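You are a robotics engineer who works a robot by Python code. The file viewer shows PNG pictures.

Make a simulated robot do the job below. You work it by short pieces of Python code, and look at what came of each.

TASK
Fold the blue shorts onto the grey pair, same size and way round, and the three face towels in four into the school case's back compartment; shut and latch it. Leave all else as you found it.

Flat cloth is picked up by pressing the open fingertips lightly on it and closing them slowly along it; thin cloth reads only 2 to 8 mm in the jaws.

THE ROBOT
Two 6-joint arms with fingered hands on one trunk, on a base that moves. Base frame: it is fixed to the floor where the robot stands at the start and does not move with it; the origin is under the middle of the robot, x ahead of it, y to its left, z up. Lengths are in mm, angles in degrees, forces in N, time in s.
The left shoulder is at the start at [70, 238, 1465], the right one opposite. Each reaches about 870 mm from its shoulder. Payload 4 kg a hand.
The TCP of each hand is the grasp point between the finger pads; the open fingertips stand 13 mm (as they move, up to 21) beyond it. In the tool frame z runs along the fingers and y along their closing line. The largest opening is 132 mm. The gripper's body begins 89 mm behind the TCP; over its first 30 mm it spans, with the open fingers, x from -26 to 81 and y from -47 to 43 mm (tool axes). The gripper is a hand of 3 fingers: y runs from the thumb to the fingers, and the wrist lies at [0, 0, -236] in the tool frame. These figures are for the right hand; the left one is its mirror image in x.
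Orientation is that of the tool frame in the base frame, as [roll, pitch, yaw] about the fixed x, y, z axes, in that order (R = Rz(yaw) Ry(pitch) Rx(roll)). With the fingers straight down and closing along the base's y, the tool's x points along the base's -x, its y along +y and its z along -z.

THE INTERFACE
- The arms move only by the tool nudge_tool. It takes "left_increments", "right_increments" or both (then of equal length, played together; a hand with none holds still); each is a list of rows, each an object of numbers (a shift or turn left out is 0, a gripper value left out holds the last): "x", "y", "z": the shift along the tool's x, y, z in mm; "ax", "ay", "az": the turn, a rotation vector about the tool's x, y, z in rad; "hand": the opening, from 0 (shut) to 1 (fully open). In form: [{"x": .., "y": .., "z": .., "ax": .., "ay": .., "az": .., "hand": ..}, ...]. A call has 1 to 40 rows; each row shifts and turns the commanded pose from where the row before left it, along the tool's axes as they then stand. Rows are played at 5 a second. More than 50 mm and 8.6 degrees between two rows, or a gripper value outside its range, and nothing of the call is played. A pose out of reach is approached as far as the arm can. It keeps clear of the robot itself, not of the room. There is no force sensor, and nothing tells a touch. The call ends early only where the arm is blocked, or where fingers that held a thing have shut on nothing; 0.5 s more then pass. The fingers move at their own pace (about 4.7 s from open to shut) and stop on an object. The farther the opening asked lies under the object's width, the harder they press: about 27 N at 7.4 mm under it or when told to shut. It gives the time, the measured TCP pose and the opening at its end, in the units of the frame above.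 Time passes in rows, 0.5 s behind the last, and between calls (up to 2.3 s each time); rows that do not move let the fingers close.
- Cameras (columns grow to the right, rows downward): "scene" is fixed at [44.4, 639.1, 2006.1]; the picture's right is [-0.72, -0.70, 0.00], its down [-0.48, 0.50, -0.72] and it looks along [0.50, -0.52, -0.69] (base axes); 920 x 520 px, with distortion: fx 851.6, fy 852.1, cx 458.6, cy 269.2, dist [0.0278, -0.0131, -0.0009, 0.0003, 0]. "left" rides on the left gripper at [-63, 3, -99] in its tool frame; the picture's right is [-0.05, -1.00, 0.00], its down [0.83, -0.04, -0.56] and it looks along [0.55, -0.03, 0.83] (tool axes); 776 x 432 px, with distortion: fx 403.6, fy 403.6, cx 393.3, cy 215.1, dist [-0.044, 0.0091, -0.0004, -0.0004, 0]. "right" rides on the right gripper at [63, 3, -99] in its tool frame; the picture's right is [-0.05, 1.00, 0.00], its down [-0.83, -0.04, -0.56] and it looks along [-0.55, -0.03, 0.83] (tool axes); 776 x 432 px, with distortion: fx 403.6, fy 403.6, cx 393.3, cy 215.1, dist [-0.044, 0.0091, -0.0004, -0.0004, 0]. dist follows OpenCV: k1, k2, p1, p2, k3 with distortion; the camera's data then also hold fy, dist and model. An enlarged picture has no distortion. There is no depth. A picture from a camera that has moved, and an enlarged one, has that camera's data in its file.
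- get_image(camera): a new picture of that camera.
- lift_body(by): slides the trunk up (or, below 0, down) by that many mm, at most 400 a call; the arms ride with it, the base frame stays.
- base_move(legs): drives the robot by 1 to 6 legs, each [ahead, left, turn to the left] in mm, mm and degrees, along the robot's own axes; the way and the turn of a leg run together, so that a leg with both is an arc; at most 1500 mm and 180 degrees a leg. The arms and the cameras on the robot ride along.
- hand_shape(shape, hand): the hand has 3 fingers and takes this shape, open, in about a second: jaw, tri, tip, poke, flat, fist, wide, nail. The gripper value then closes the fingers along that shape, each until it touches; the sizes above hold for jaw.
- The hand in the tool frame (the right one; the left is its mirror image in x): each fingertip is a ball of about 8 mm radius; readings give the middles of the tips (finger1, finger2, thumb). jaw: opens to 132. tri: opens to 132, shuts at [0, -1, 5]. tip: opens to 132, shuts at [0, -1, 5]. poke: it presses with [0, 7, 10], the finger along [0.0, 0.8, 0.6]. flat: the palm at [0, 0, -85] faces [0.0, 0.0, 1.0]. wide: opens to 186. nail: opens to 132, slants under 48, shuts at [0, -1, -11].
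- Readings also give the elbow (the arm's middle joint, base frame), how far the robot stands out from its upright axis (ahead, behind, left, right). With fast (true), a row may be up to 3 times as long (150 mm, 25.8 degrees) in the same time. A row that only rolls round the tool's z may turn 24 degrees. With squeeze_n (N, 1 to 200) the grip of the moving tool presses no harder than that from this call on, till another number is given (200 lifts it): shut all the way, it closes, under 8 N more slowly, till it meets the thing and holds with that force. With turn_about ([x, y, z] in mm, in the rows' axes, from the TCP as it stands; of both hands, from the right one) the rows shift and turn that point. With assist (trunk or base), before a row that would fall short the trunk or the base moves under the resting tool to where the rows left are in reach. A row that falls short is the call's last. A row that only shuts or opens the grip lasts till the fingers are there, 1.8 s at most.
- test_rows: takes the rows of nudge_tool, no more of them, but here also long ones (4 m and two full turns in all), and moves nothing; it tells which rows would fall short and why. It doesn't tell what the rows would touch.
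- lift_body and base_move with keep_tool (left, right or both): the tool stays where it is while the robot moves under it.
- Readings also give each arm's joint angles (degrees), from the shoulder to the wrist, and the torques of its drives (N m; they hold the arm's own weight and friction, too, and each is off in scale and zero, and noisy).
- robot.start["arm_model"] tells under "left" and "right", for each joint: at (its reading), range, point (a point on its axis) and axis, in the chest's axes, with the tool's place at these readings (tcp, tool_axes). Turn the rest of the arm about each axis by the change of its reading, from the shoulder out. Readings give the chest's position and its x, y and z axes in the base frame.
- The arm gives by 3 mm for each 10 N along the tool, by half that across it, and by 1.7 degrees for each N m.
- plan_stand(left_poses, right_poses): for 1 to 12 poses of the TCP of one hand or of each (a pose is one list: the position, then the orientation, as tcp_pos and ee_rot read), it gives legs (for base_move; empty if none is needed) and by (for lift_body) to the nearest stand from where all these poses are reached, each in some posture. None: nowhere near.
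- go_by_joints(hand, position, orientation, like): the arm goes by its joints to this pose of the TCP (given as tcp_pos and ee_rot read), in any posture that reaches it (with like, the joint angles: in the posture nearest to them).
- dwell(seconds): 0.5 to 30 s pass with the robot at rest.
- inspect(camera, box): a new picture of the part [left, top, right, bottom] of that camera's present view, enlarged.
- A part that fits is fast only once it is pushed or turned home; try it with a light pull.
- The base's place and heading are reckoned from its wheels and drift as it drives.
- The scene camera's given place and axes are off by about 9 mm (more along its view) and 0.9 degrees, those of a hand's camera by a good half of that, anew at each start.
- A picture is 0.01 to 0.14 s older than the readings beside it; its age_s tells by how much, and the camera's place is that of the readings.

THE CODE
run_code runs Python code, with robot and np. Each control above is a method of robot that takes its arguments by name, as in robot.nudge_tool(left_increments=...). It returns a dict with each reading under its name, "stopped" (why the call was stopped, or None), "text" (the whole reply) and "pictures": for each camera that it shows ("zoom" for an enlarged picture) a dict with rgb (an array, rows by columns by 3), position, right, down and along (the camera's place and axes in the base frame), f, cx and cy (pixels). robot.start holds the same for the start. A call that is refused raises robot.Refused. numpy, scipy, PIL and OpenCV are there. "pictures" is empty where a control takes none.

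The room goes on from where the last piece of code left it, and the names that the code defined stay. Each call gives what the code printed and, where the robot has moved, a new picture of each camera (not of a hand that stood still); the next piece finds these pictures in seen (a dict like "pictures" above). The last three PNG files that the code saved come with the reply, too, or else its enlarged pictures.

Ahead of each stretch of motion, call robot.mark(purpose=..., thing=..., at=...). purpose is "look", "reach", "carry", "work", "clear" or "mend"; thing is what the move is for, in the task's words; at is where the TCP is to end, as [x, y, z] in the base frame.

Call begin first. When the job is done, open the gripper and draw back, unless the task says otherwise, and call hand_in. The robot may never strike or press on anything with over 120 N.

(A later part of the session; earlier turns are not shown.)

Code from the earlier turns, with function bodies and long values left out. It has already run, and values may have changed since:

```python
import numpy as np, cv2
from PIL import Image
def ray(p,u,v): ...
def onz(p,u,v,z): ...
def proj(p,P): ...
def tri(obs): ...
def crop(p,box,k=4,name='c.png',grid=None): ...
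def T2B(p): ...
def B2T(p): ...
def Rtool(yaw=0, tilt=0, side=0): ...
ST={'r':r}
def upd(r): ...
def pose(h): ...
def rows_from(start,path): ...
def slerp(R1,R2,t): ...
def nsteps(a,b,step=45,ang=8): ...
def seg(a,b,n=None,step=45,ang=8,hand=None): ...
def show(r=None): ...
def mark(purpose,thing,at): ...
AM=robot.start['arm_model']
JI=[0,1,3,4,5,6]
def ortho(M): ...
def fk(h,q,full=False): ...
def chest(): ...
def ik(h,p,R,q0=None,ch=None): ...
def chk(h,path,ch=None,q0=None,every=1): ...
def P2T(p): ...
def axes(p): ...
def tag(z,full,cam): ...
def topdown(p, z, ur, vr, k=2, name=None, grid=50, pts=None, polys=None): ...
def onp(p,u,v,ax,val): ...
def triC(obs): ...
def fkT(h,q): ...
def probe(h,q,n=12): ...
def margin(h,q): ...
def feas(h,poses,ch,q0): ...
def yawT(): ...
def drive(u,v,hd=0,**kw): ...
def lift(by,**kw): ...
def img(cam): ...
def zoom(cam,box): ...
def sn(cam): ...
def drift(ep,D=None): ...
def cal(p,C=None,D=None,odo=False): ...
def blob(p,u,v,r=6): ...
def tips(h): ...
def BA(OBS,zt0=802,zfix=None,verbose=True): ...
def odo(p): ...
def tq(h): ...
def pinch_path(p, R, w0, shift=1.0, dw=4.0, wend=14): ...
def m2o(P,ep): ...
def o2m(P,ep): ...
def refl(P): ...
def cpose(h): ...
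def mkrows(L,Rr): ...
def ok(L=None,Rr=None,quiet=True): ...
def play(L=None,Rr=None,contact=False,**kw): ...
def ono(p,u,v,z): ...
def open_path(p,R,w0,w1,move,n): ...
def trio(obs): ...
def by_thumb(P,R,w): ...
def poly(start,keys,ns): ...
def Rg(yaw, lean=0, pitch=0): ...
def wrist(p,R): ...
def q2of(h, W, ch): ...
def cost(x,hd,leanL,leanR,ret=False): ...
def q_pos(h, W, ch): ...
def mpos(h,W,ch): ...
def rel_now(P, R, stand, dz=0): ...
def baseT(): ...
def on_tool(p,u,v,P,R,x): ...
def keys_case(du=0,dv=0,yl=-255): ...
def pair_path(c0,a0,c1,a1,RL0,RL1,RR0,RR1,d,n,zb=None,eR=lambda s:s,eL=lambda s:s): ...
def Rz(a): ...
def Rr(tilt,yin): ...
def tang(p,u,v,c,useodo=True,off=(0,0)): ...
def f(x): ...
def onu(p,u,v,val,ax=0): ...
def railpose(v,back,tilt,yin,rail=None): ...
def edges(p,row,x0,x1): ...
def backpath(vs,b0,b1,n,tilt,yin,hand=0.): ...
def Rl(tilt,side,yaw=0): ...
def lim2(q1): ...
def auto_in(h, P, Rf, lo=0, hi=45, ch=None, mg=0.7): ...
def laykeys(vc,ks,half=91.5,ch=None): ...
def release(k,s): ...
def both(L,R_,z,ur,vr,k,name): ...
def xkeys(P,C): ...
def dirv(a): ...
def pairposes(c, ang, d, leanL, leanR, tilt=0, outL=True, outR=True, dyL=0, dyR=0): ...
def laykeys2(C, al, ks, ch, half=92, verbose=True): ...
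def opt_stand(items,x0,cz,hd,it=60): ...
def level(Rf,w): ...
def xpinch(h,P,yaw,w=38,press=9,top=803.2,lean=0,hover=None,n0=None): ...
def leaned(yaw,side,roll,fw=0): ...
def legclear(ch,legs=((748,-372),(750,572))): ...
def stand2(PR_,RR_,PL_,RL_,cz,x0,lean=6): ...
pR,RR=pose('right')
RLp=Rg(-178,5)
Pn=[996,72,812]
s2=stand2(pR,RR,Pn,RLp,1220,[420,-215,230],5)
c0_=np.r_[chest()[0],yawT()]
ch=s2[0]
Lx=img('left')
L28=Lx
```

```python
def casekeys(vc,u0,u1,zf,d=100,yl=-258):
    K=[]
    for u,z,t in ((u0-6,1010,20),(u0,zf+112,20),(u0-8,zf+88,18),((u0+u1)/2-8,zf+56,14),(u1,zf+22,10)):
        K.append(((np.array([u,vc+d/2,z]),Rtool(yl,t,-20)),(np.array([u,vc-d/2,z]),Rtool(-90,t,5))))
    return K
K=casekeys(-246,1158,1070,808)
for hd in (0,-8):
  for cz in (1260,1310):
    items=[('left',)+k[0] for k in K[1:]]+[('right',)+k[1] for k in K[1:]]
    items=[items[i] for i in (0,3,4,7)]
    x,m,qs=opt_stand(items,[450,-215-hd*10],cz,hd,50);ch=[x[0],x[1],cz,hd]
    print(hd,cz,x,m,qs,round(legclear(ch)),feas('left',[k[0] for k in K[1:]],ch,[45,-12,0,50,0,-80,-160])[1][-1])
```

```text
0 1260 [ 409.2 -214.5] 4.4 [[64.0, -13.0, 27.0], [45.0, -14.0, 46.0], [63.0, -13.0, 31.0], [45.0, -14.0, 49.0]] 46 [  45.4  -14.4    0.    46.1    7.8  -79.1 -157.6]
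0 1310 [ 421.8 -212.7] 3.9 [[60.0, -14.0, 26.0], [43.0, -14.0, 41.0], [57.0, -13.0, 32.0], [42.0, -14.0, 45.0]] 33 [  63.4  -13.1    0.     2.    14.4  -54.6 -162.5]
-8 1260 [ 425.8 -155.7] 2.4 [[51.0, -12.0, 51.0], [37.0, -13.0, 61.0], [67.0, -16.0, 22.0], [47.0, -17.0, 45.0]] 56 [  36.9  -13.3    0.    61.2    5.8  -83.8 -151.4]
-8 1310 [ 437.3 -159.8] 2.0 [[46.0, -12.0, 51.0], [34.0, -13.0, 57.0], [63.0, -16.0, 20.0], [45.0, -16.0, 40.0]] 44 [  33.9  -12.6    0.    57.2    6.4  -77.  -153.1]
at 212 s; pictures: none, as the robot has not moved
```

```python
pL,RL=cpose('left')
pl=poly((pL,RL),[(np.array([995,72,822.]),Rtool(-178,6,-2)),(np.array([994,72,841.]),Rtool(-178,8,-6))],[2,2])
if ok(pl):
    mark('carry','purple face towel',[994,72,1032]);play(pl);lift(190)
    stC=(410,-213,0);pL,RL=pose('left');pR,RR=pose('right');d=100.
    tL=rel_now([1148,-196,1050],Rtool(-258,20,-20),stC);tR=rel_now([1148,-296,1050],Rtool(-90,20,5),stC)
    ang=lambda a,b:np.degrees(np.arctan2(*(b-a)[[1,0]]))
    pl,pr=pair_path((pL+pR)/2,ang(pL,pR),(tL[0]+tR[0])/2,ang(tL[0],tR[0]),RL,tL[1],RR,tR[1],d,16)
    print(np.linalg.norm(pL-pR));chk('left',pl,every=3);chk('right',pr,every=3)
    if ok(pl,pr): play(pl,pr)
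```

```text
t 214.2 stopped None base [461.0, 20.2, 53.4] T [ 413.1 -210.5 1220. ]
left [994.2  71.7 841.8] z [0.13, -0.1, -0.99] y [0.03, -0.99, 0.11] w 10.4 q [49.2, -18.8, 0.0, 50.8, -5.2, -94.5, -98.2]
right [1093.8   85.7  841.6] z [0.09, 0.86, -0.5] y [-0.46, 0.48, 0.75] w 6.2 q [52.0, -5.6, 0.0, 27.7, 57.3, -55.2, -112.4]
t 217.2 stopped None base [461.0, 20.2, 53.4] T [ 414.  -210.3 1410.1]
left [ 993.9   72.  1030.3] z [0.13, -0.1, -0.99] y [0.03, -0.99, 0.11] w 10.4 q [48.8, -18.8, 0.0, 51.2, -5.3, -94.5, -98.3]
right [1094.6   85.3 1030.6] z [0.09, 0.86, -0.5] y [-0.46, 0.48, 0.75] w 6.2 q [51.9, -5.6, 0.0, 27.7, 57.3, -55.2, -112.5]
101.54777200904023
0 [ 996.6   73.4 1031.2] [  49.6  -18.5   49.6   -4.9  -93.1 -100.2] err 0.0
3 [1006.3   79.5 1034.4] [  48.9  -18.2   51.2   -4.7  -90.8 -109.5] err 0.0
6 [1022.6   87.  1038.7] [  49.1  -17.3   51.2   -3.1  -86.7 -121.8] err 0.0
9 [1043.9   93.2 1043.2] [  50.8  -16.1   48.2    0.2  -81.2 -134.8] err 0.0
12 [1065.6   96.3 1047.3] [  53.9  -14.9   42.4    4.2  -75.2 -146.6] err 0.0
15 [1081.5   96.7 1050. ] [  57.3  -14.1   35.9    7.6  -70.2 -155.2] err 0.0
0 [1096.2   81.8 1031.2] [  50.4   -5.8   30.7   54.6  -54.5 -107. ] err 0.0
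3 [1105.4   66.5 1034.4] [ 43.6  -7.1  46.5  39.6 -55.3 -80.3] err 0.0
6 [1114.1   46.7 1038.7] [ 41.2  -9.5  55.6  21.2 -59.1 -50.3] err 0.0
9 [1119.4   27.6 1043.2] [ 43.7 -12.   56.4   5.5 -66.3 -23.4] err 0.0
12 [1121.1   13.1 1047.3] [ 49.7 -13.3  49.7  -3.4 -73.1  -2.4] err 0.0
15 [1121.2    4.9 1050. ] [ 56.5 -13.4  39.8  -6.3 -76.4  11.2] err 0.0
t 221.4 stopped None base [461.0, 20.2, 53.4] T [ 413.8 -209.8 1410.1]
left [1081.1   97.4 1051.4] z [0.44, -0.16, -0.88] y [-0.72, -0.65, -0.24] w 6.2 q [55.7, -14.3, 0.0, 39.3, 7.4, -71.8, -154.9]
right [1120.1    4.9 1051.5] z [0.29, 0.21, -0.94] y [0.87, 0.34, 0.34] w 5.9 q [54.9, -13.9, 0.0, 43.3, -7.3, -78.0, 11.1]
at 221 s; pictures: scene, right, left
```

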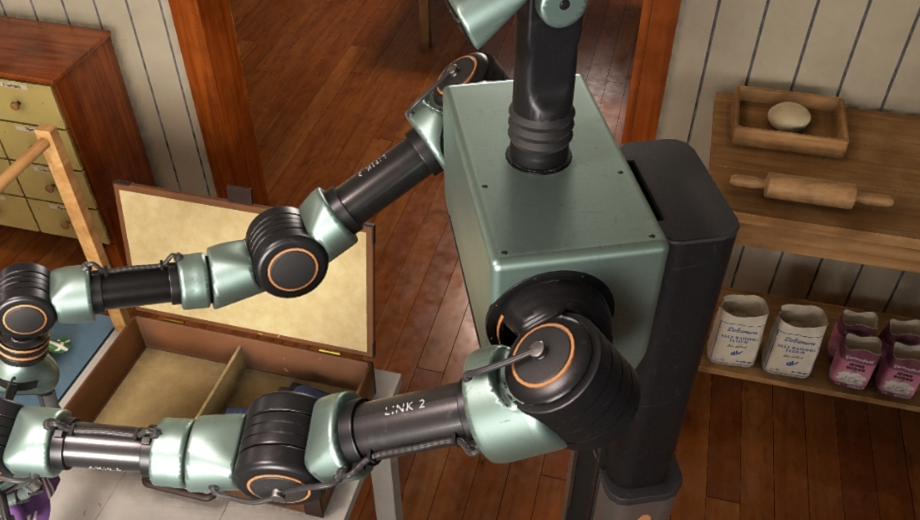

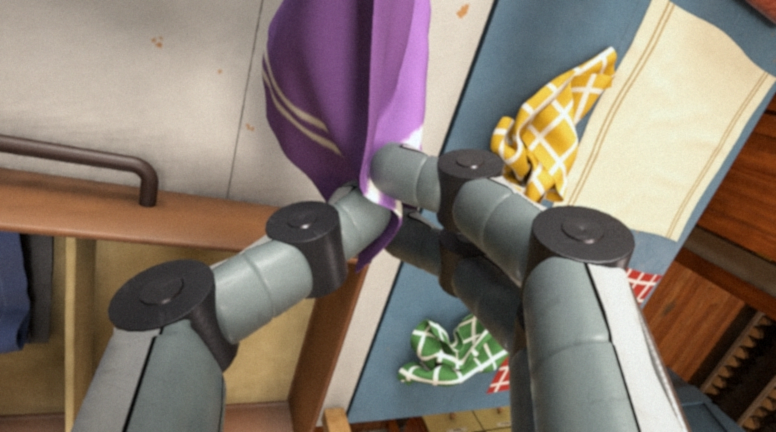

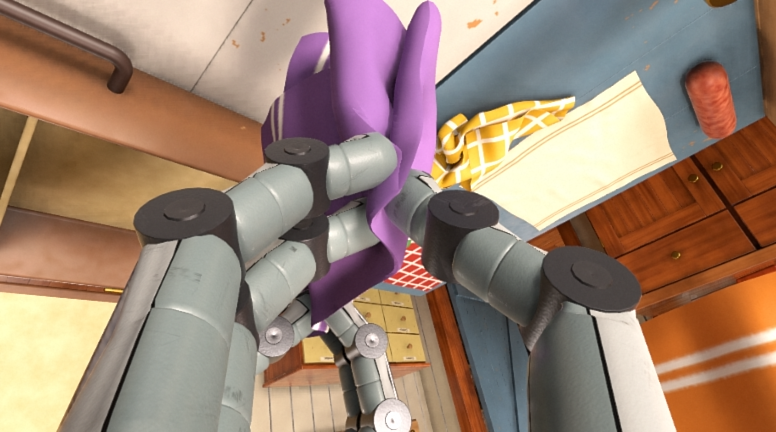

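```python
mark('carry','purple face towel',[1148,-196,1050]);drive(*stC)
L29=img('left');R29=img('right');ZS=zoom('scene',[0,280,260,470])
```

```text
t 223.6 stopped None base [458.5, 16.1, 29.7] T [ 413.5 -214.5 1410.1]
left [1148.2 -197.6 1051. ] z [0.34, -0.32, -0.88] y [-0.92, -0.31, -0.24] w 6.2 q [55.9, -14.2, 0.0, 38.8, 7.4, -71.6, -154.8]
right [1146.9 -297.5 1051.3] z [0.34, 0.08, -0.94] y [0.94, -0.03, 0.34] w 5.9 q [55.0, -13.8, 0.0, 43.0, -7.1, -77.9, 11.0]
baseT [ 410.  -214.5   -0. ]
at 224 s; pictures: scene, right, left, 309_zoom.png
```

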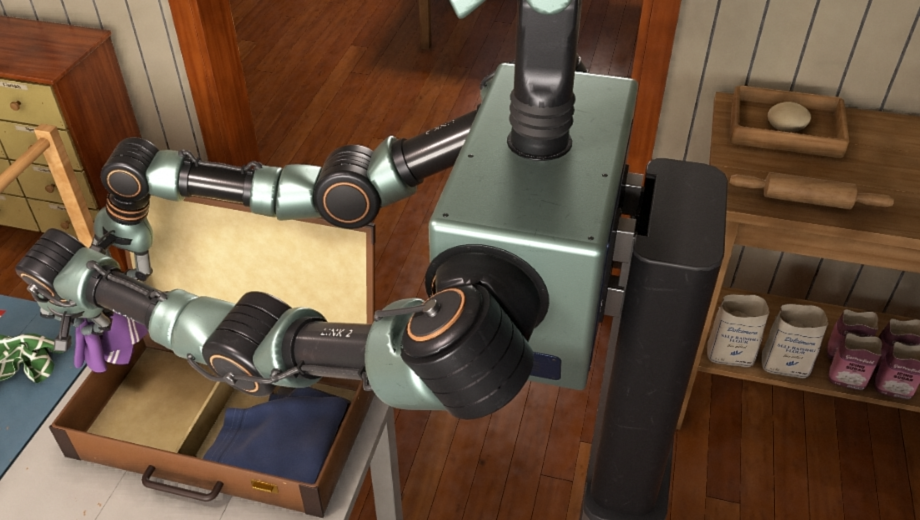

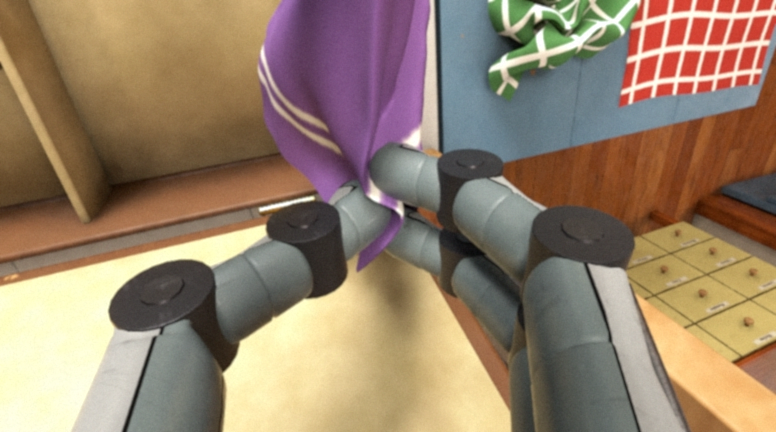

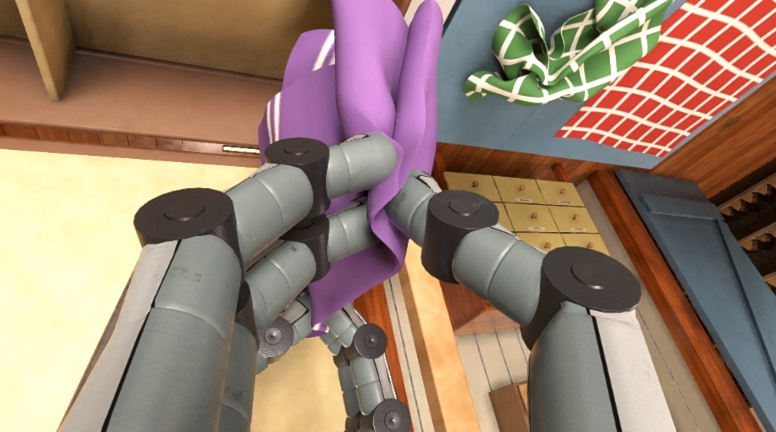

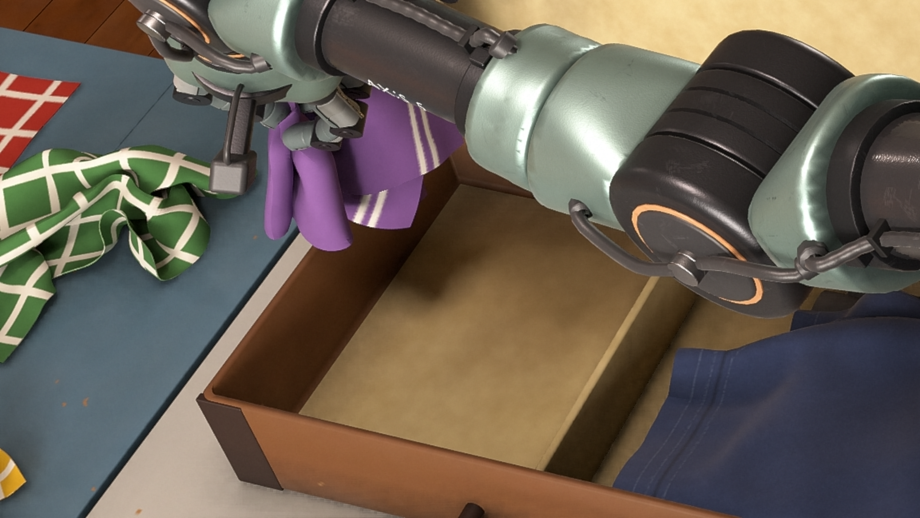

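```python
import inspect as _i
print(pose('left'),pose('right'),baseT())
```

```text
(array([1148.2, -197.6, 1051. ]), array([[ 0.2, -0.9,  0.3],
       [-0.9, -0.3, -0.3],
       [ 0.4, -0.2, -0.9]])) (array([1146.9, -297.5, 1051.3]), array([[ 0. ,  0.9,  0.3],
       [ 1. , -0. ,  0.1],
       [ 0.1,  0.3, -0.9]])) [ 410.  -214.5   -0. ]
at 224 s; pictures: none, as the robot has not moved
```

```python
from PIL import Image
for c in ('scene','left','right'):
    p=robot.get_image(camera=c)['pictures'][c]
    Image.fromarray(p['rgb']).save(f'/tmp/v_{c}.png')
```

```text
at 224 s; pictures: v_scene.png, v_left.png, v_right.png
```

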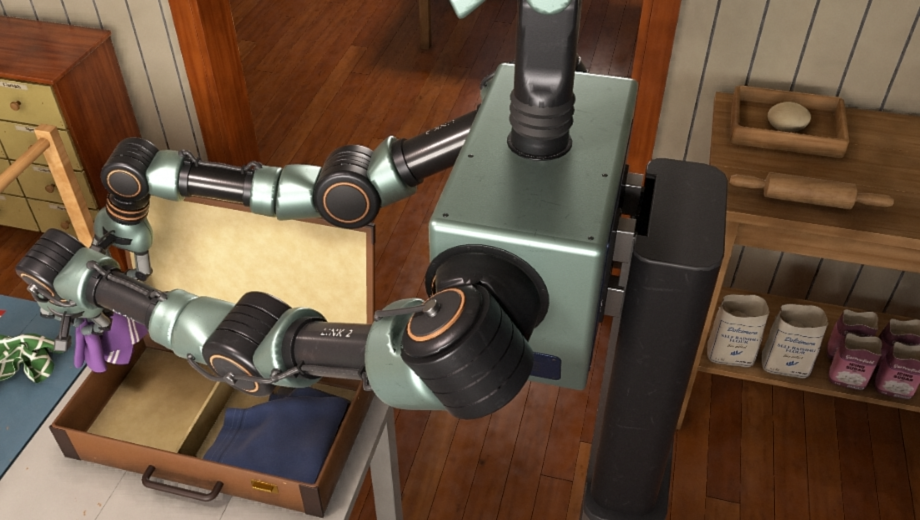

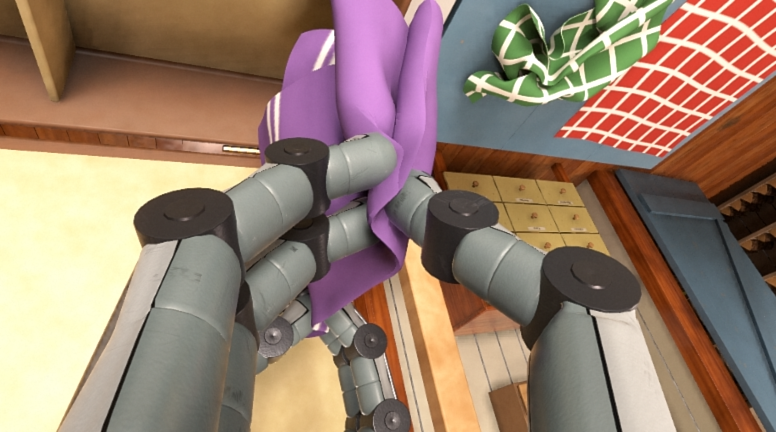

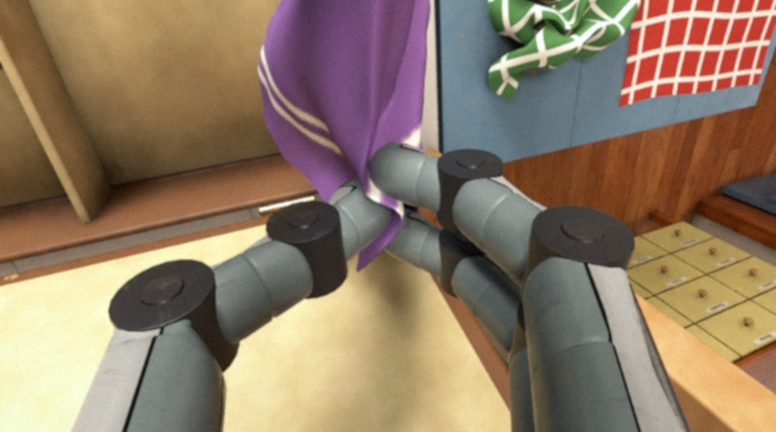

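```python
z=zoom('scene',[20,280,220,440]);Image.fromarray(z['rgb']).save('/tmp/z1.png');zs=z
pl=img('left');pr=img('right')
print(pl['position'],pl['along'],pr['position'],pr['along'],z['rgb'].shape)
for P in ([1202,-115,887],[1202,-357,887],[995,-115,882],[1148,-172,940],[1148,-322,940]):
    try: print(P,proj(cal(z),P))
    except Exception as e: print(e)
```

```text
[1098.4 -109.3 1112.8] [ 0.4 -0.8 -0.5] [1115.6 -242.1 1150. ] [ 0.3 -0.5 -0.8] (518, 920, 3)
[1202, -115, 887] [[260.6 453.6]]
[1202, -357, 887] [[512. 115.]]
[995, -115, 882] [[637.1 546.9]]
[1148, -172, 940] [[388.4 321.1]]
[1148, -322, 940] [[542.6 110.7]]
at 224 s; pictures: z1.png
```

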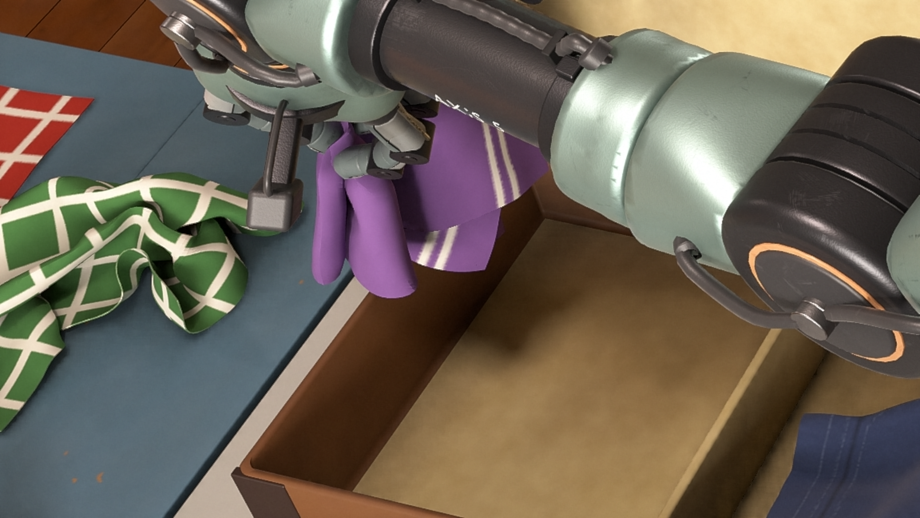

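```python
for nm,(x,y),vs in [('far fold corner',(325,283),(-165,-175,-185)),('near fold corner',(392,296),(-165,-175,-185)),('far hem corner',(487,268),(-260,-280,-300,-320)),('near hem corner',(549,172),(-280,-300,-320))]:
    print(nm,[np.round(onp(zs,x,y,1,v)).tolist() for v in vs])
zl=zoom('left',[230,0,470,200]);Image.fromarray(zl['rgb']).save('/tmp/z2.png')
print(onu(pl,430,2,-172,1),onu(pl,335,0,-172,1),onu(pl,300,35,-300,1),onu(pl,262,125,-310,1))
```

```text
far fold corner [[1168.0, -165.0, 971.0], [1180.0, -175.0, 956.0], [1192.0, -185.0, 942.0]]
near fold corner [[1131.0, -165.0, 973.0], [1142.0, -175.0, 958.0], [1153.0, -185.0, 943.0]]
far hem corner [[1164.0, -260.0, 877.0], [1184.0, -280.0, 848.0], [1204.0, -300.0, 819.0], [1225.0, -320.0, 791.0]]
near hem corner [[1119.0, -280.0, 944.0], [1138.0, -300.0, 918.0], [1157.0, -320.0, 891.0]]
[1169.8 -172.   977.1] [1131.  -172.   992.8] [1160.5 -300.   818.5] [1128.8 -310.   913.1]
at 224 s; pictures: z2.png
```

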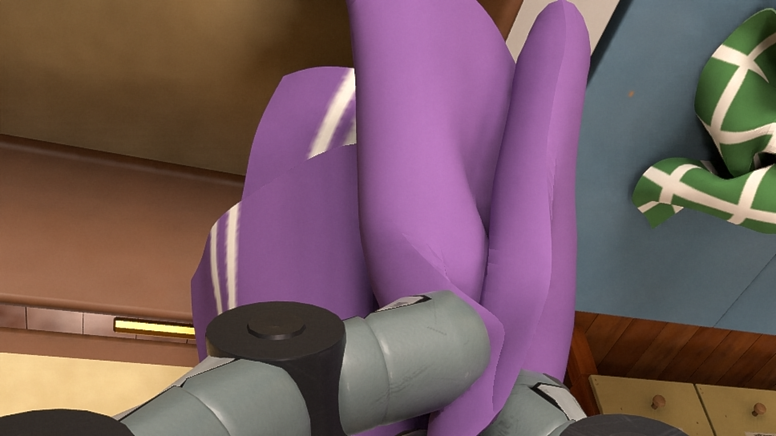

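```python
def tri2(obs):
    A=np.zeros((3,3));b=np.zeros(3);rs=[]
    for p,x,y in obs:
        o,r=ray(cal(p) if p.get('cam')=='scene' else odo(p),x,y)
        if p.get('cam')=='scene': o=o-[3,4,0]
        r=r/np.linalg.norm(r);M=np.eye(3)-np.outer(r,r);A+=M;b+=M@o;rs.append((o,M))
    X=np.linalg.solve(A,b);return X,[round(float(np.linalg.norm(M@(X-o))),1) for o,M in rs]
print(tri2([(zs,487,268),(zl,285,76)]))
print(tri2([(zs,549,172),(zl,195,283)]))
print(tri2([(zs,325,283),(zl,565,2)]))
print(tri2([(zs,428,264),(zl,345,68)]),tri2([(zs,510,200),(zl,232,205)]))
zr=zoom('right',[220,0,480,280]);Image.fromarray(zr['rgb']).save('/tmp/z3.png')
z=zoom('scene',[70,300,160,385]);Image.fromarray(z['rgb']).save('/tmp/z1.png')
```

```text
(array([1143.9, -246.7,  899.9]), [0.7, 0.7])
(array([1124.6, -293.2,  932.7]), [0.6, 0.6])
(array([1187.2, -187.1,  943.7]), [0.6, 0.6])
(array([1148. , -216.3,  937.5]), [0.2, 0.2]) (array([1131. , -265.3,  934.6]), [2.2, 2.2])
at 224 s; pictures: z3.png, z1.png
```

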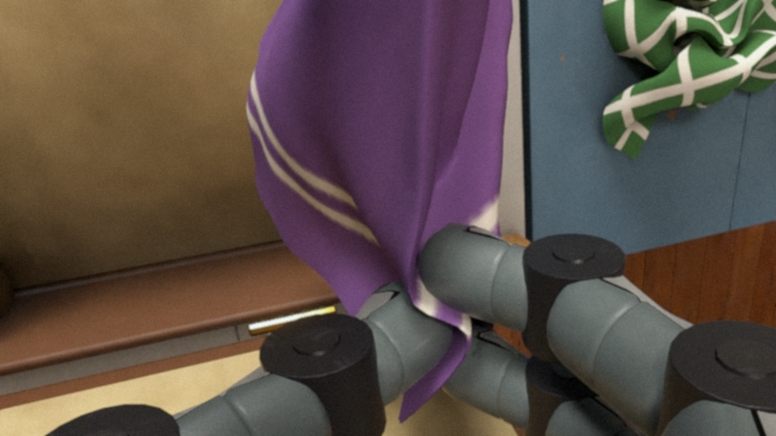

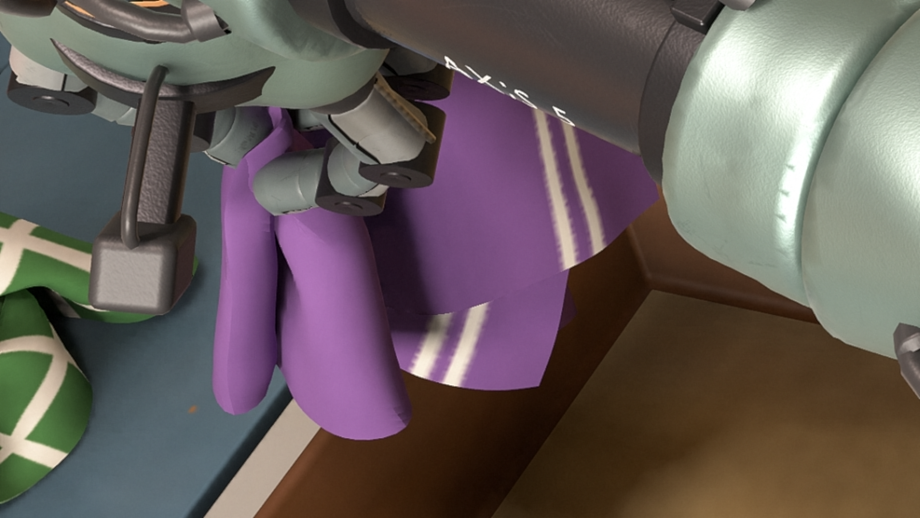

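```python
z2=z
def edge_pt(ps,x,y,pl_,poly_):
    best=None
    P=np.array(poly_,float)
    for a,b in zip(P[:-1],P[1:]):
        for t in np.linspace(0,1,21):
            q=a+(b-a)*t;X,e=tri2([(ps,x,y),(pl_,q[0],q[1])])
            if best is None or e[0]<best[1][0]: best=(X,e)
    return best
for x,y in [(540,385),(553,340),(562,300),(567,274)]:
    print(edge_pt(z2,x,y,zl,[(285,76),(262,115),(250,160),(243,200)]))
for x,y in [(540,385),(500,389),(455,385),(420,377),(400,368)]:
    print('b',edge_pt(z2,x,y,zl,[(285,76),(320,67),(355,68)]))
zl2=zoom('left',[270,220,420,350]);Image.fromarray(zl2['rgb']).save('/tmp/z2.png')
zr2=zoom('right',[310,130,440,280]);Image.fromarray(zr2['rgb']).save('/tmp/z3.png')
print(ST['r']['left_gripper_width'],ST['r']['right_gripper_width'],tips('left'),tips('right'))
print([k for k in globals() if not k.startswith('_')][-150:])
```

```text
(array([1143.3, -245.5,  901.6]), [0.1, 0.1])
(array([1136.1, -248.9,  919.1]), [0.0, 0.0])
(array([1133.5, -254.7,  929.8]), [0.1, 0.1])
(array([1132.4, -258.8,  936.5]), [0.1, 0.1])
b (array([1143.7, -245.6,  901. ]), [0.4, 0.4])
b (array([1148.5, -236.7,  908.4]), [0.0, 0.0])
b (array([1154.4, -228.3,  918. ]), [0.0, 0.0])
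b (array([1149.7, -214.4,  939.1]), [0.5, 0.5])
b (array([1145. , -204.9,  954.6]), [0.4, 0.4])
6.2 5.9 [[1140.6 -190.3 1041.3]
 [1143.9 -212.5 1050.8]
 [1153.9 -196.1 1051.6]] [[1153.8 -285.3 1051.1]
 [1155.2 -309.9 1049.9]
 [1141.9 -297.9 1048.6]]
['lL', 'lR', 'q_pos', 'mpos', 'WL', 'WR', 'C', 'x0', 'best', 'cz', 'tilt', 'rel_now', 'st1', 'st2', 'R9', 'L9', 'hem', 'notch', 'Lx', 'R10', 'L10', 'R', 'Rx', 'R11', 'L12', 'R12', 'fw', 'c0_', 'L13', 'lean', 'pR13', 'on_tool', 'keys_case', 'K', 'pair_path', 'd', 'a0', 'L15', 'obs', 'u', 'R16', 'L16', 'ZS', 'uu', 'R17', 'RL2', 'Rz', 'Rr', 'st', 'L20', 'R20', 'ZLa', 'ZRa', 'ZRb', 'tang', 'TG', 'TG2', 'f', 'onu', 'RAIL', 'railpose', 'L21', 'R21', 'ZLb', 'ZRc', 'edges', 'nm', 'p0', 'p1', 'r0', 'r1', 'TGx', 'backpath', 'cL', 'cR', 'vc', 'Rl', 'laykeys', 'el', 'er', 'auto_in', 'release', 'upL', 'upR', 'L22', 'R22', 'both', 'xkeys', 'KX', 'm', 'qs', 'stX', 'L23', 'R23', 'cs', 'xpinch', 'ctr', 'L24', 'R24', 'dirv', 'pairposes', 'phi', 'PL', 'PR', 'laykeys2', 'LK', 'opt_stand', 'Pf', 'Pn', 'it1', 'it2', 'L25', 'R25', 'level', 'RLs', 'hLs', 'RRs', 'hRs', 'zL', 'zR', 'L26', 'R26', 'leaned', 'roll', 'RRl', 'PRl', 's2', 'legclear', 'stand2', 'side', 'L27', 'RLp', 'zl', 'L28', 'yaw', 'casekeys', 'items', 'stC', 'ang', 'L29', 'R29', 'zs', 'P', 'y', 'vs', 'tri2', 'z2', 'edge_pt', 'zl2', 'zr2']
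at 224 s; pictures: z2.png, z3.png
```

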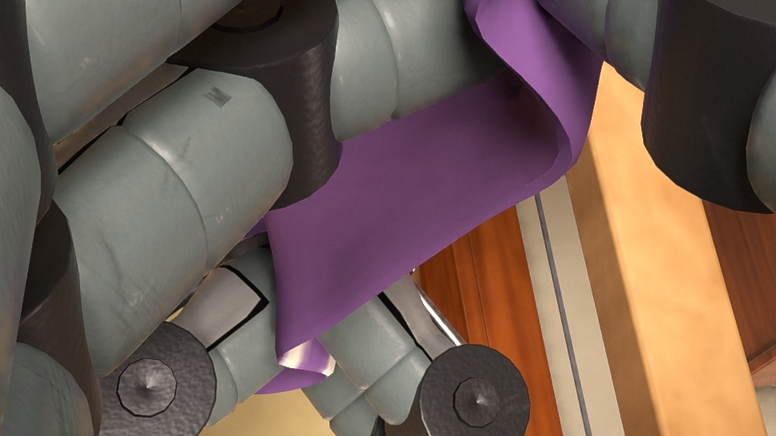

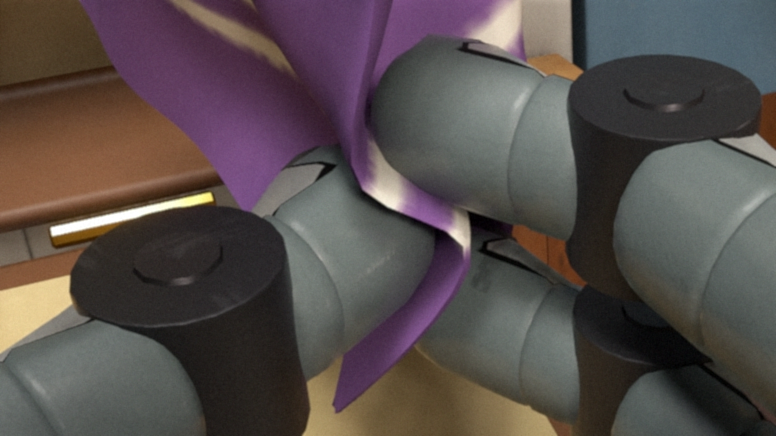

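```python
print(AM['right']['range'],AM['left']['range'],JI)
r=ST['r'];print({k:r[k] for k in r if k not in('pictures','text')})
PLm=np.array([1120,-110,1195.]);a=np.radians(60)
PRm=PLm+88*np.array([0,-np.cos(a),-np.sin(a)])
RLm=Rtool(-258,20,12);RRm=Rtool(-90,18,58)
for h,P,R in(('left',PLm,RLm),('right',PRm,RRm)):
    q,e=ik(h,P,R);print(h,P,wrist(P,R),q,e,margin(h,q))
```

```text
[[-66.0, 170.0], [-23.0, 147.0], [0.0, 0.0], [2.0, 144.0], [-164.0, 164.0], [-115.0, 115.0], [-172.0, 172.0]] [[-66.0, 170.0], [-23.0, 147.0], [0.0, 0.0], [2.0, 144.0], [-164.0, 164.0], [-115.0, 115.0], [-172.0, 172.0]] [0, 1, 3, 4, 5, 6]
{'stopped': None, 'time_s': 223.6, 'left_tcp_pos': [1093.2, 403.0, 1051.0], 'left_ee_rot': [-164.7, -23.9, -47.4], 'left_gripper_width': 6.2, 'left_shape': 'jaw', 'left_fingertips': [[-12.0, 7.1, 3.6], [12.4, 8.7, 3.5], [0.0, -5.8, 0.9]], 'left_joint angles': [55.9, -14.2, 0.0, 38.8, 7.4, -71.6, -154.8], 'left_joint torques': [17.63, -0.71, 0.11, 4.15, -0.11, 0.51, 0.06], 'left_elbow': [679.0, 328.0, 1261.0], 'right_tcp_pos': [1142.0, 315.8, 1051.3], 'right_ee_rot': [159.9, -4.7, 119.9], 'right_gripper_width': 5.9, 'right_shape': 'jaw', 'right_fingertips': [[12.2, 6.0, 3.5], [-12.4, 7.7, 3.2], [-0.6, -5.6, 0.8]], 'right_joint angles': [55.0, -13.8, 0.0, 43.0, -7.1, -77.9, 11.0], 'right_joint torques': [17.99, -1.43, -0.47, 6.2, -0.4, 0.12, 0.09], 'right_elbow': [837.0, 50.0, 1257.0], 'trunk travel left (down, up)': [-856.0, 84.0], 'robot x, y, heading': [458.5, 16.1, 29.7], 'stands out': [780.0, 270.0, 300.0, 300.0], 'chest position': [465.3, 21.0, 1410.1], 'chest axes': [[0.8664, 0.4994, -0.004], [-0.4994, 0.8664, 0.0006], [0.0037, 0.0014, 1.0]]}
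left [1120. -110. 1195.] [1039.3 -156.1 1411.9] [  60.4  -20.3    0.    57.2  -26.8 -100.5 -163. ] 2.6802316681197587e-13 1.730143844876764
right [1120.  -154.  1118.8] [1047.1 -344.3 1237.7] [ 48.2 -11.4   0.   49.6  46.1 -70.5  11.5] 1.8648745984505714e-13 8.363281020141883
at 224 s; pictures: none, as the robot has not moved
```

```python
def swing(PL0,PR0,RL0,RR0,PL1,PR1,RL1,RR1,n):
    d0=PR0-PL0;d1=PR1-PL1;L=[];R_=[]
    ang=lambda d:np.arctan2(-d[2],-d[1]);ln=lambda d:np.hypot(d[1],d[2])
    for i in range(1,n+1):
        t=i/n;s=.5*t+.5*t*t*(3-2*t)
        a=ang(d0)+(ang(d1)-ang(d0))*s;l=ln(d0)+(ln(d1)-ln(d0))*s
        P=PL0+(PL1-PL0)*s
        L.append((P,slerp(RL0,RL1,s)));R_.append((P+[d0[0]+(d1[0]-d0[0])*s,-l*np.cos(a),-l*np.sin(a)],slerp(RR0,RR1,s)))
    return L,R_
PLm=np.array([1120,-105,1205.]);PRm=PLm+88*np.array([0,-np.cos(a),-np.sin(a)])
L30,R30=swing(pose('left')[0],pose('right')[0],pose('left')[1],pose('right')[1],PLm,PRm,RLm,RRm,10)
if ok(L30,R30):
    mark('mend','purple face towel',PRm);play(L30,R30)
```

```text
t 226.4 stopped None base [458.5, 16.1, 29.7] T [ 413.4 -213.7 1410.1]
left [1119.6 -104.5 1204.5] z [0.34, 0.19, -0.92] y [-0.92, -0.14, -0.37] w 5.0 q [60.6, -20.0, 0.0, 59.3, -26.6, -102.5, -163.8]
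right [1120.  -149.2 1128.5] z [0.31, 0.8, -0.5] y [0.95, -0.26, 0.17] w 5.9 q [47.4, -12.1, 0.0, 52.9, 44.6, -71.7, 13.5]
at 226 s; pictures: scene, right, left
```

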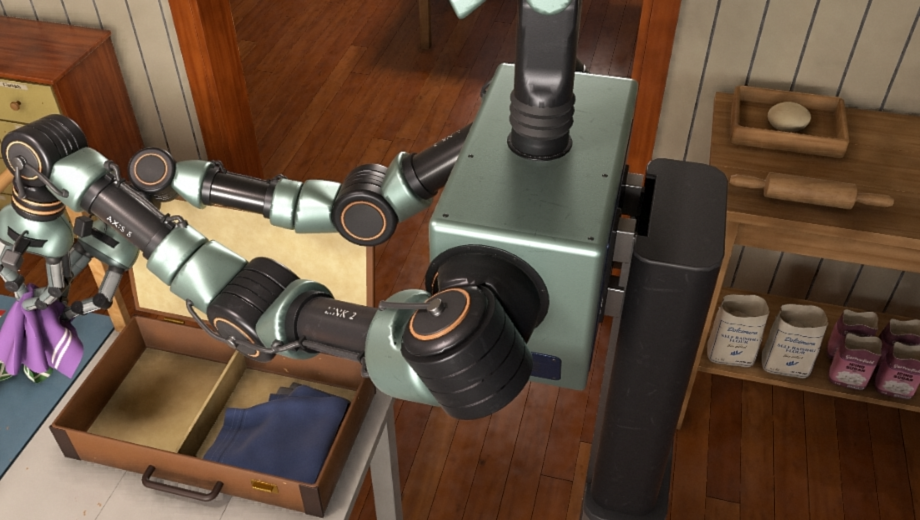

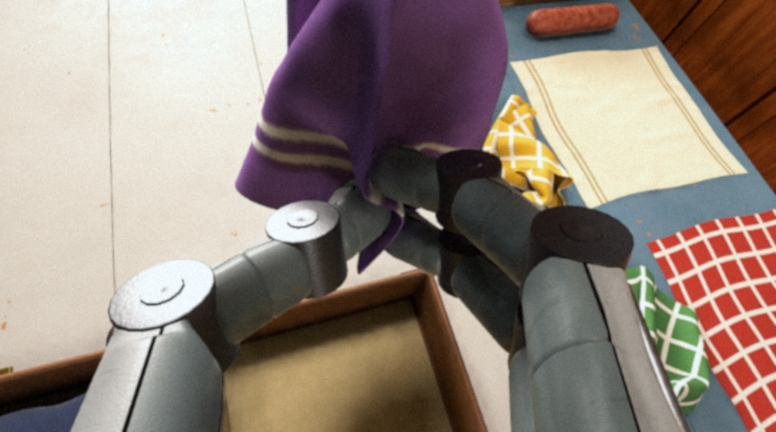

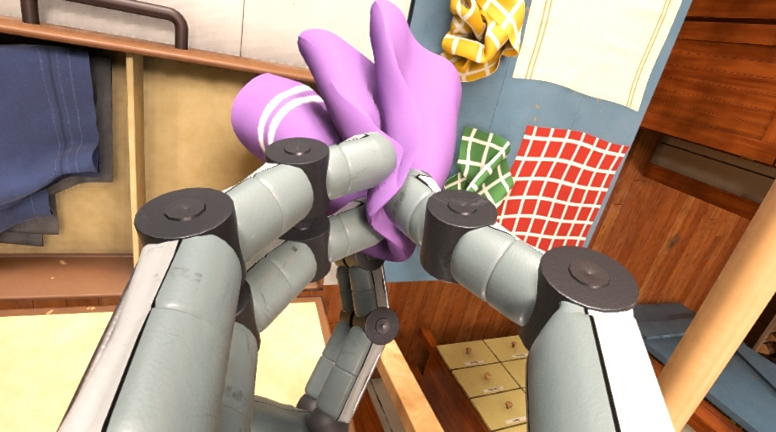

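```python
zs=zoom('scene',[0,270,160,390]);Image.fromarray(zs['rgb']).save('/tmp/z1.png')
zl=zoom('left',[200,0,520,280]);Image.fromarray(zl['rgb']).save('/tmp/z2.png')
zr=zoom('right',[200,0,540,290]);Image.fromarray(zr['rgb']).save('/tmp/z3.png')
```

```text
at 227 s; pictures: z1.png, z2.png, z3.png
```

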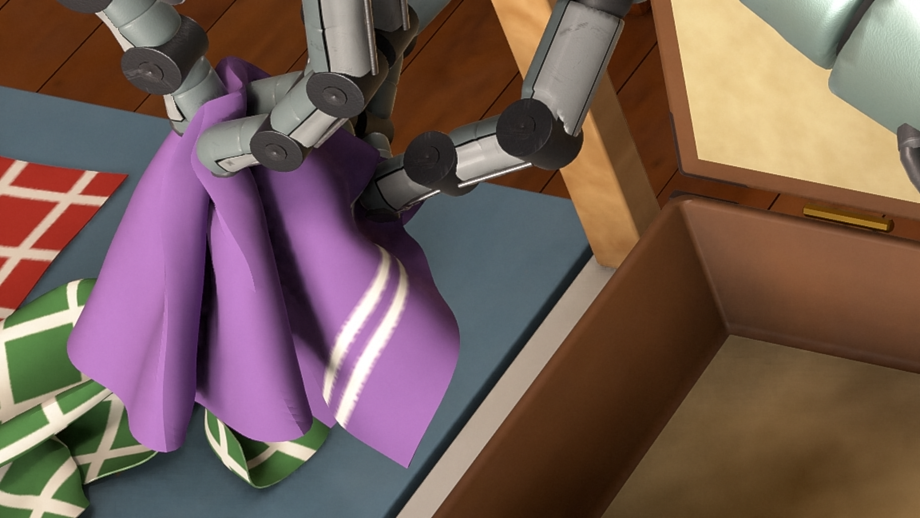

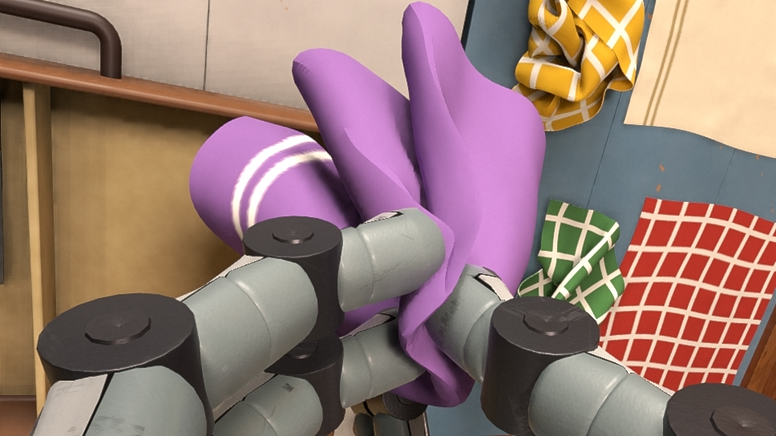

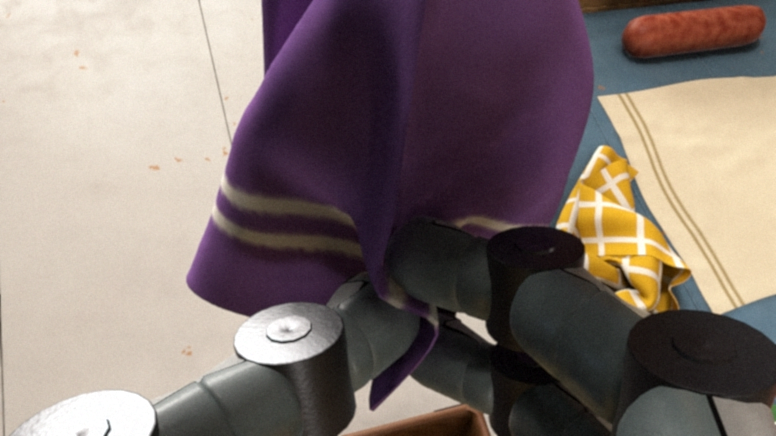

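```python
p,R=pose('right')
R31=[(p+R[:,2]*d,R,w/132) for d,w in((2,16),(4,28),(5,40),(5,44))]
mark('mend','purple face towel',R31[-1][0]);play(None,R31)
zs=zoom('scene',[0,270,160,390]);Image.fromarray(zs['rgb']).save('/tmp/z1.png')
zl=zoom('left',[200,60,520,340]);Image.fromarray(zl['rgb']).save('/tmp/z2.png')
zr=zoom('right',[200,0,540,290]);Image.fromarray(zr['rgb']).save('/tmp/z3.png')
```

```text
t 229.2 stopped None base [458.5, 16.1, 29.7] T [ 413.2 -213.7 1410.1]
left [1118.9 -104.1 1205.4] z [0.34, 0.19, -0.92] y [-0.92, -0.14, -0.37] w 5.0 q [60.5, -20.0, 0.0, 59.6, -26.6, -102.7, -163.9]
right [1120.5 -144.4 1127. ] z [0.31, 0.8, -0.51] y [0.95, -0.26, 0.17] w 43.7 q [47.8, -12.6, 0.0, 51.8, 44.3, -71.0, 13.2]
at 229 s; pictures: scene, right, z1.png, z2.png, z3.png
```

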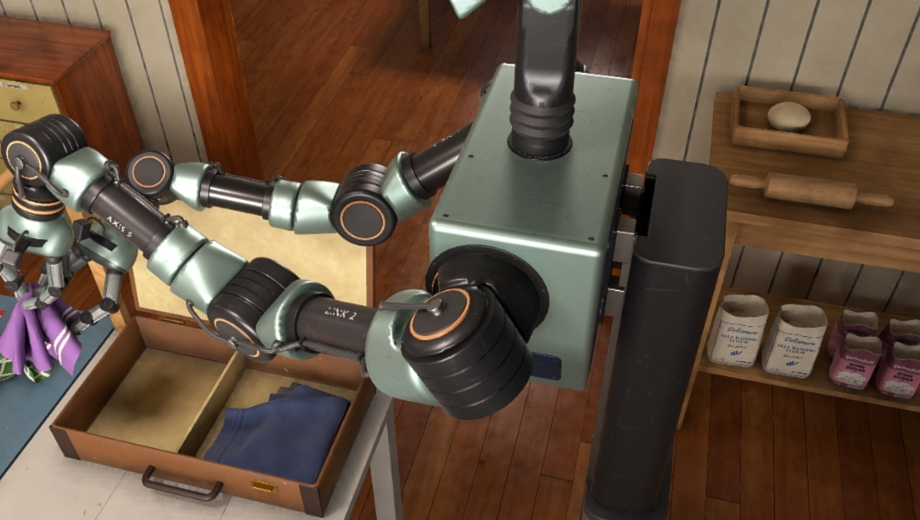

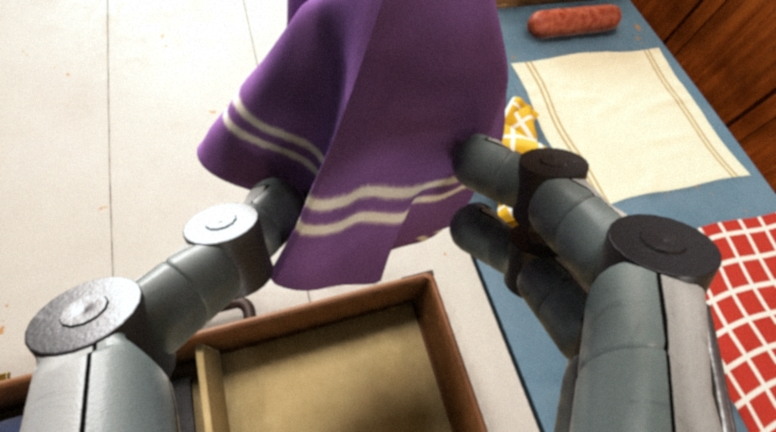

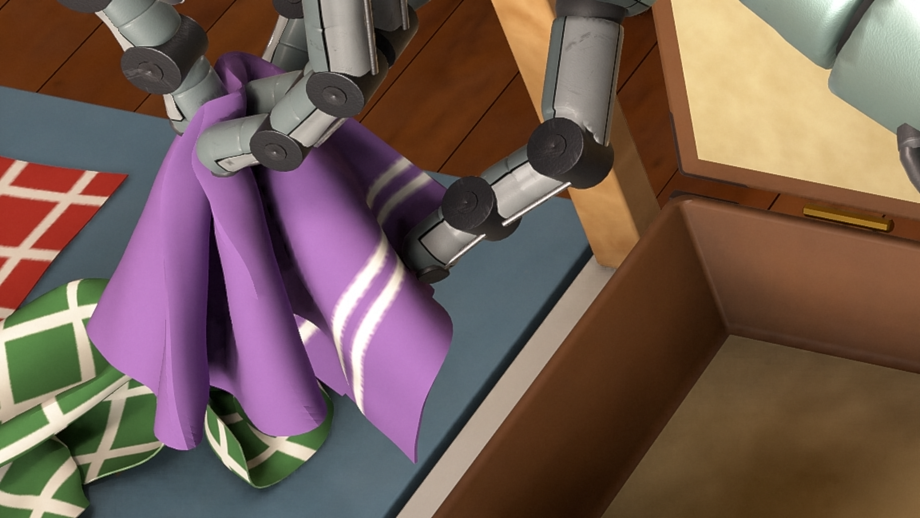

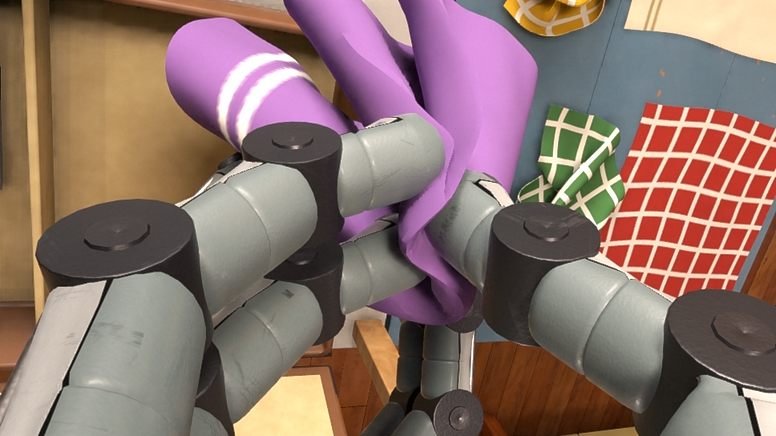

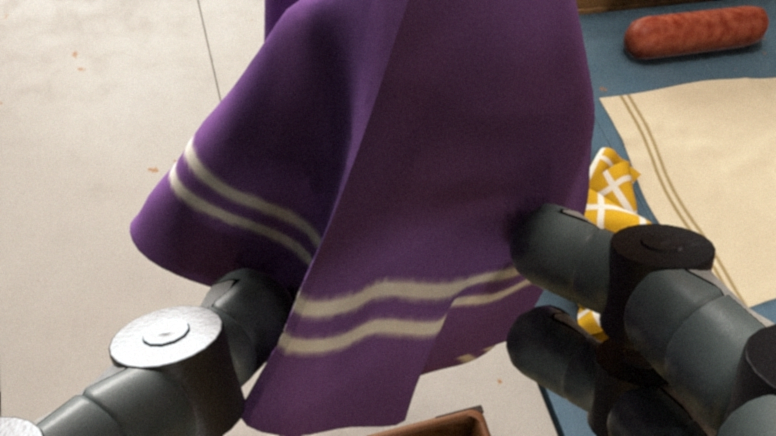

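```python
p,R=pose('right')
dn=np.array([0.12,0.87,-0.47]);al=np.array([0,.5,.87])
R32=[(p+dn*d+al*e,R,w/132) for d,e,w in((8,4,46),(16,8,44),(22,10,38),(25,10,30),(27,10,22),(28,10,14),(28,10,0),(28,10,0),(28,10,0))]
if ok(None,R32):
    mark('mend','purple face towel',R32[-1][0]);play(None,R32)
zs=zoom('scene',[0,270,160,390]);Image.fromarray(zs['rgb']).save('/tmp/z1.png')
zl=zoom('left',[200,0,520,280]);Image.fromarray(zl['rgb']).save('/tmp/z2.png')
zr=zoom('right',[200,60,540,350]);Image.fromarray(zr['rgb']).save('/tmp/z3.png');print(ST['r']['right_fingertips'])
```

```text
t 231.7 stopped None base [458.5, 16.1, 29.7] T [ 413.2 -213.6 1410.1]
left [1119.  -103.9 1205.1] z [0.34, 0.19, -0.92] y [-0.92, -0.14, -0.37] w 5.0 q [60.5, -20.0, 0.0, 59.5, -26.6, -102.6, -163.9]
right [1123.4 -115.4 1122.7] z [0.31, 0.81, -0.5] y [0.95, -0.26, 0.17] w 8.7 q [50.2, -15.1, 0.0, 46.0, 43.2, -67.1, 12.3]
[[11.4, 8.9, 3.7], [-13.0, 8.3, 3.6], [0.2, -5.1, 0.1]]
at 232 s; pictures: scene, right, z1.png, z2.png, z3.png
```

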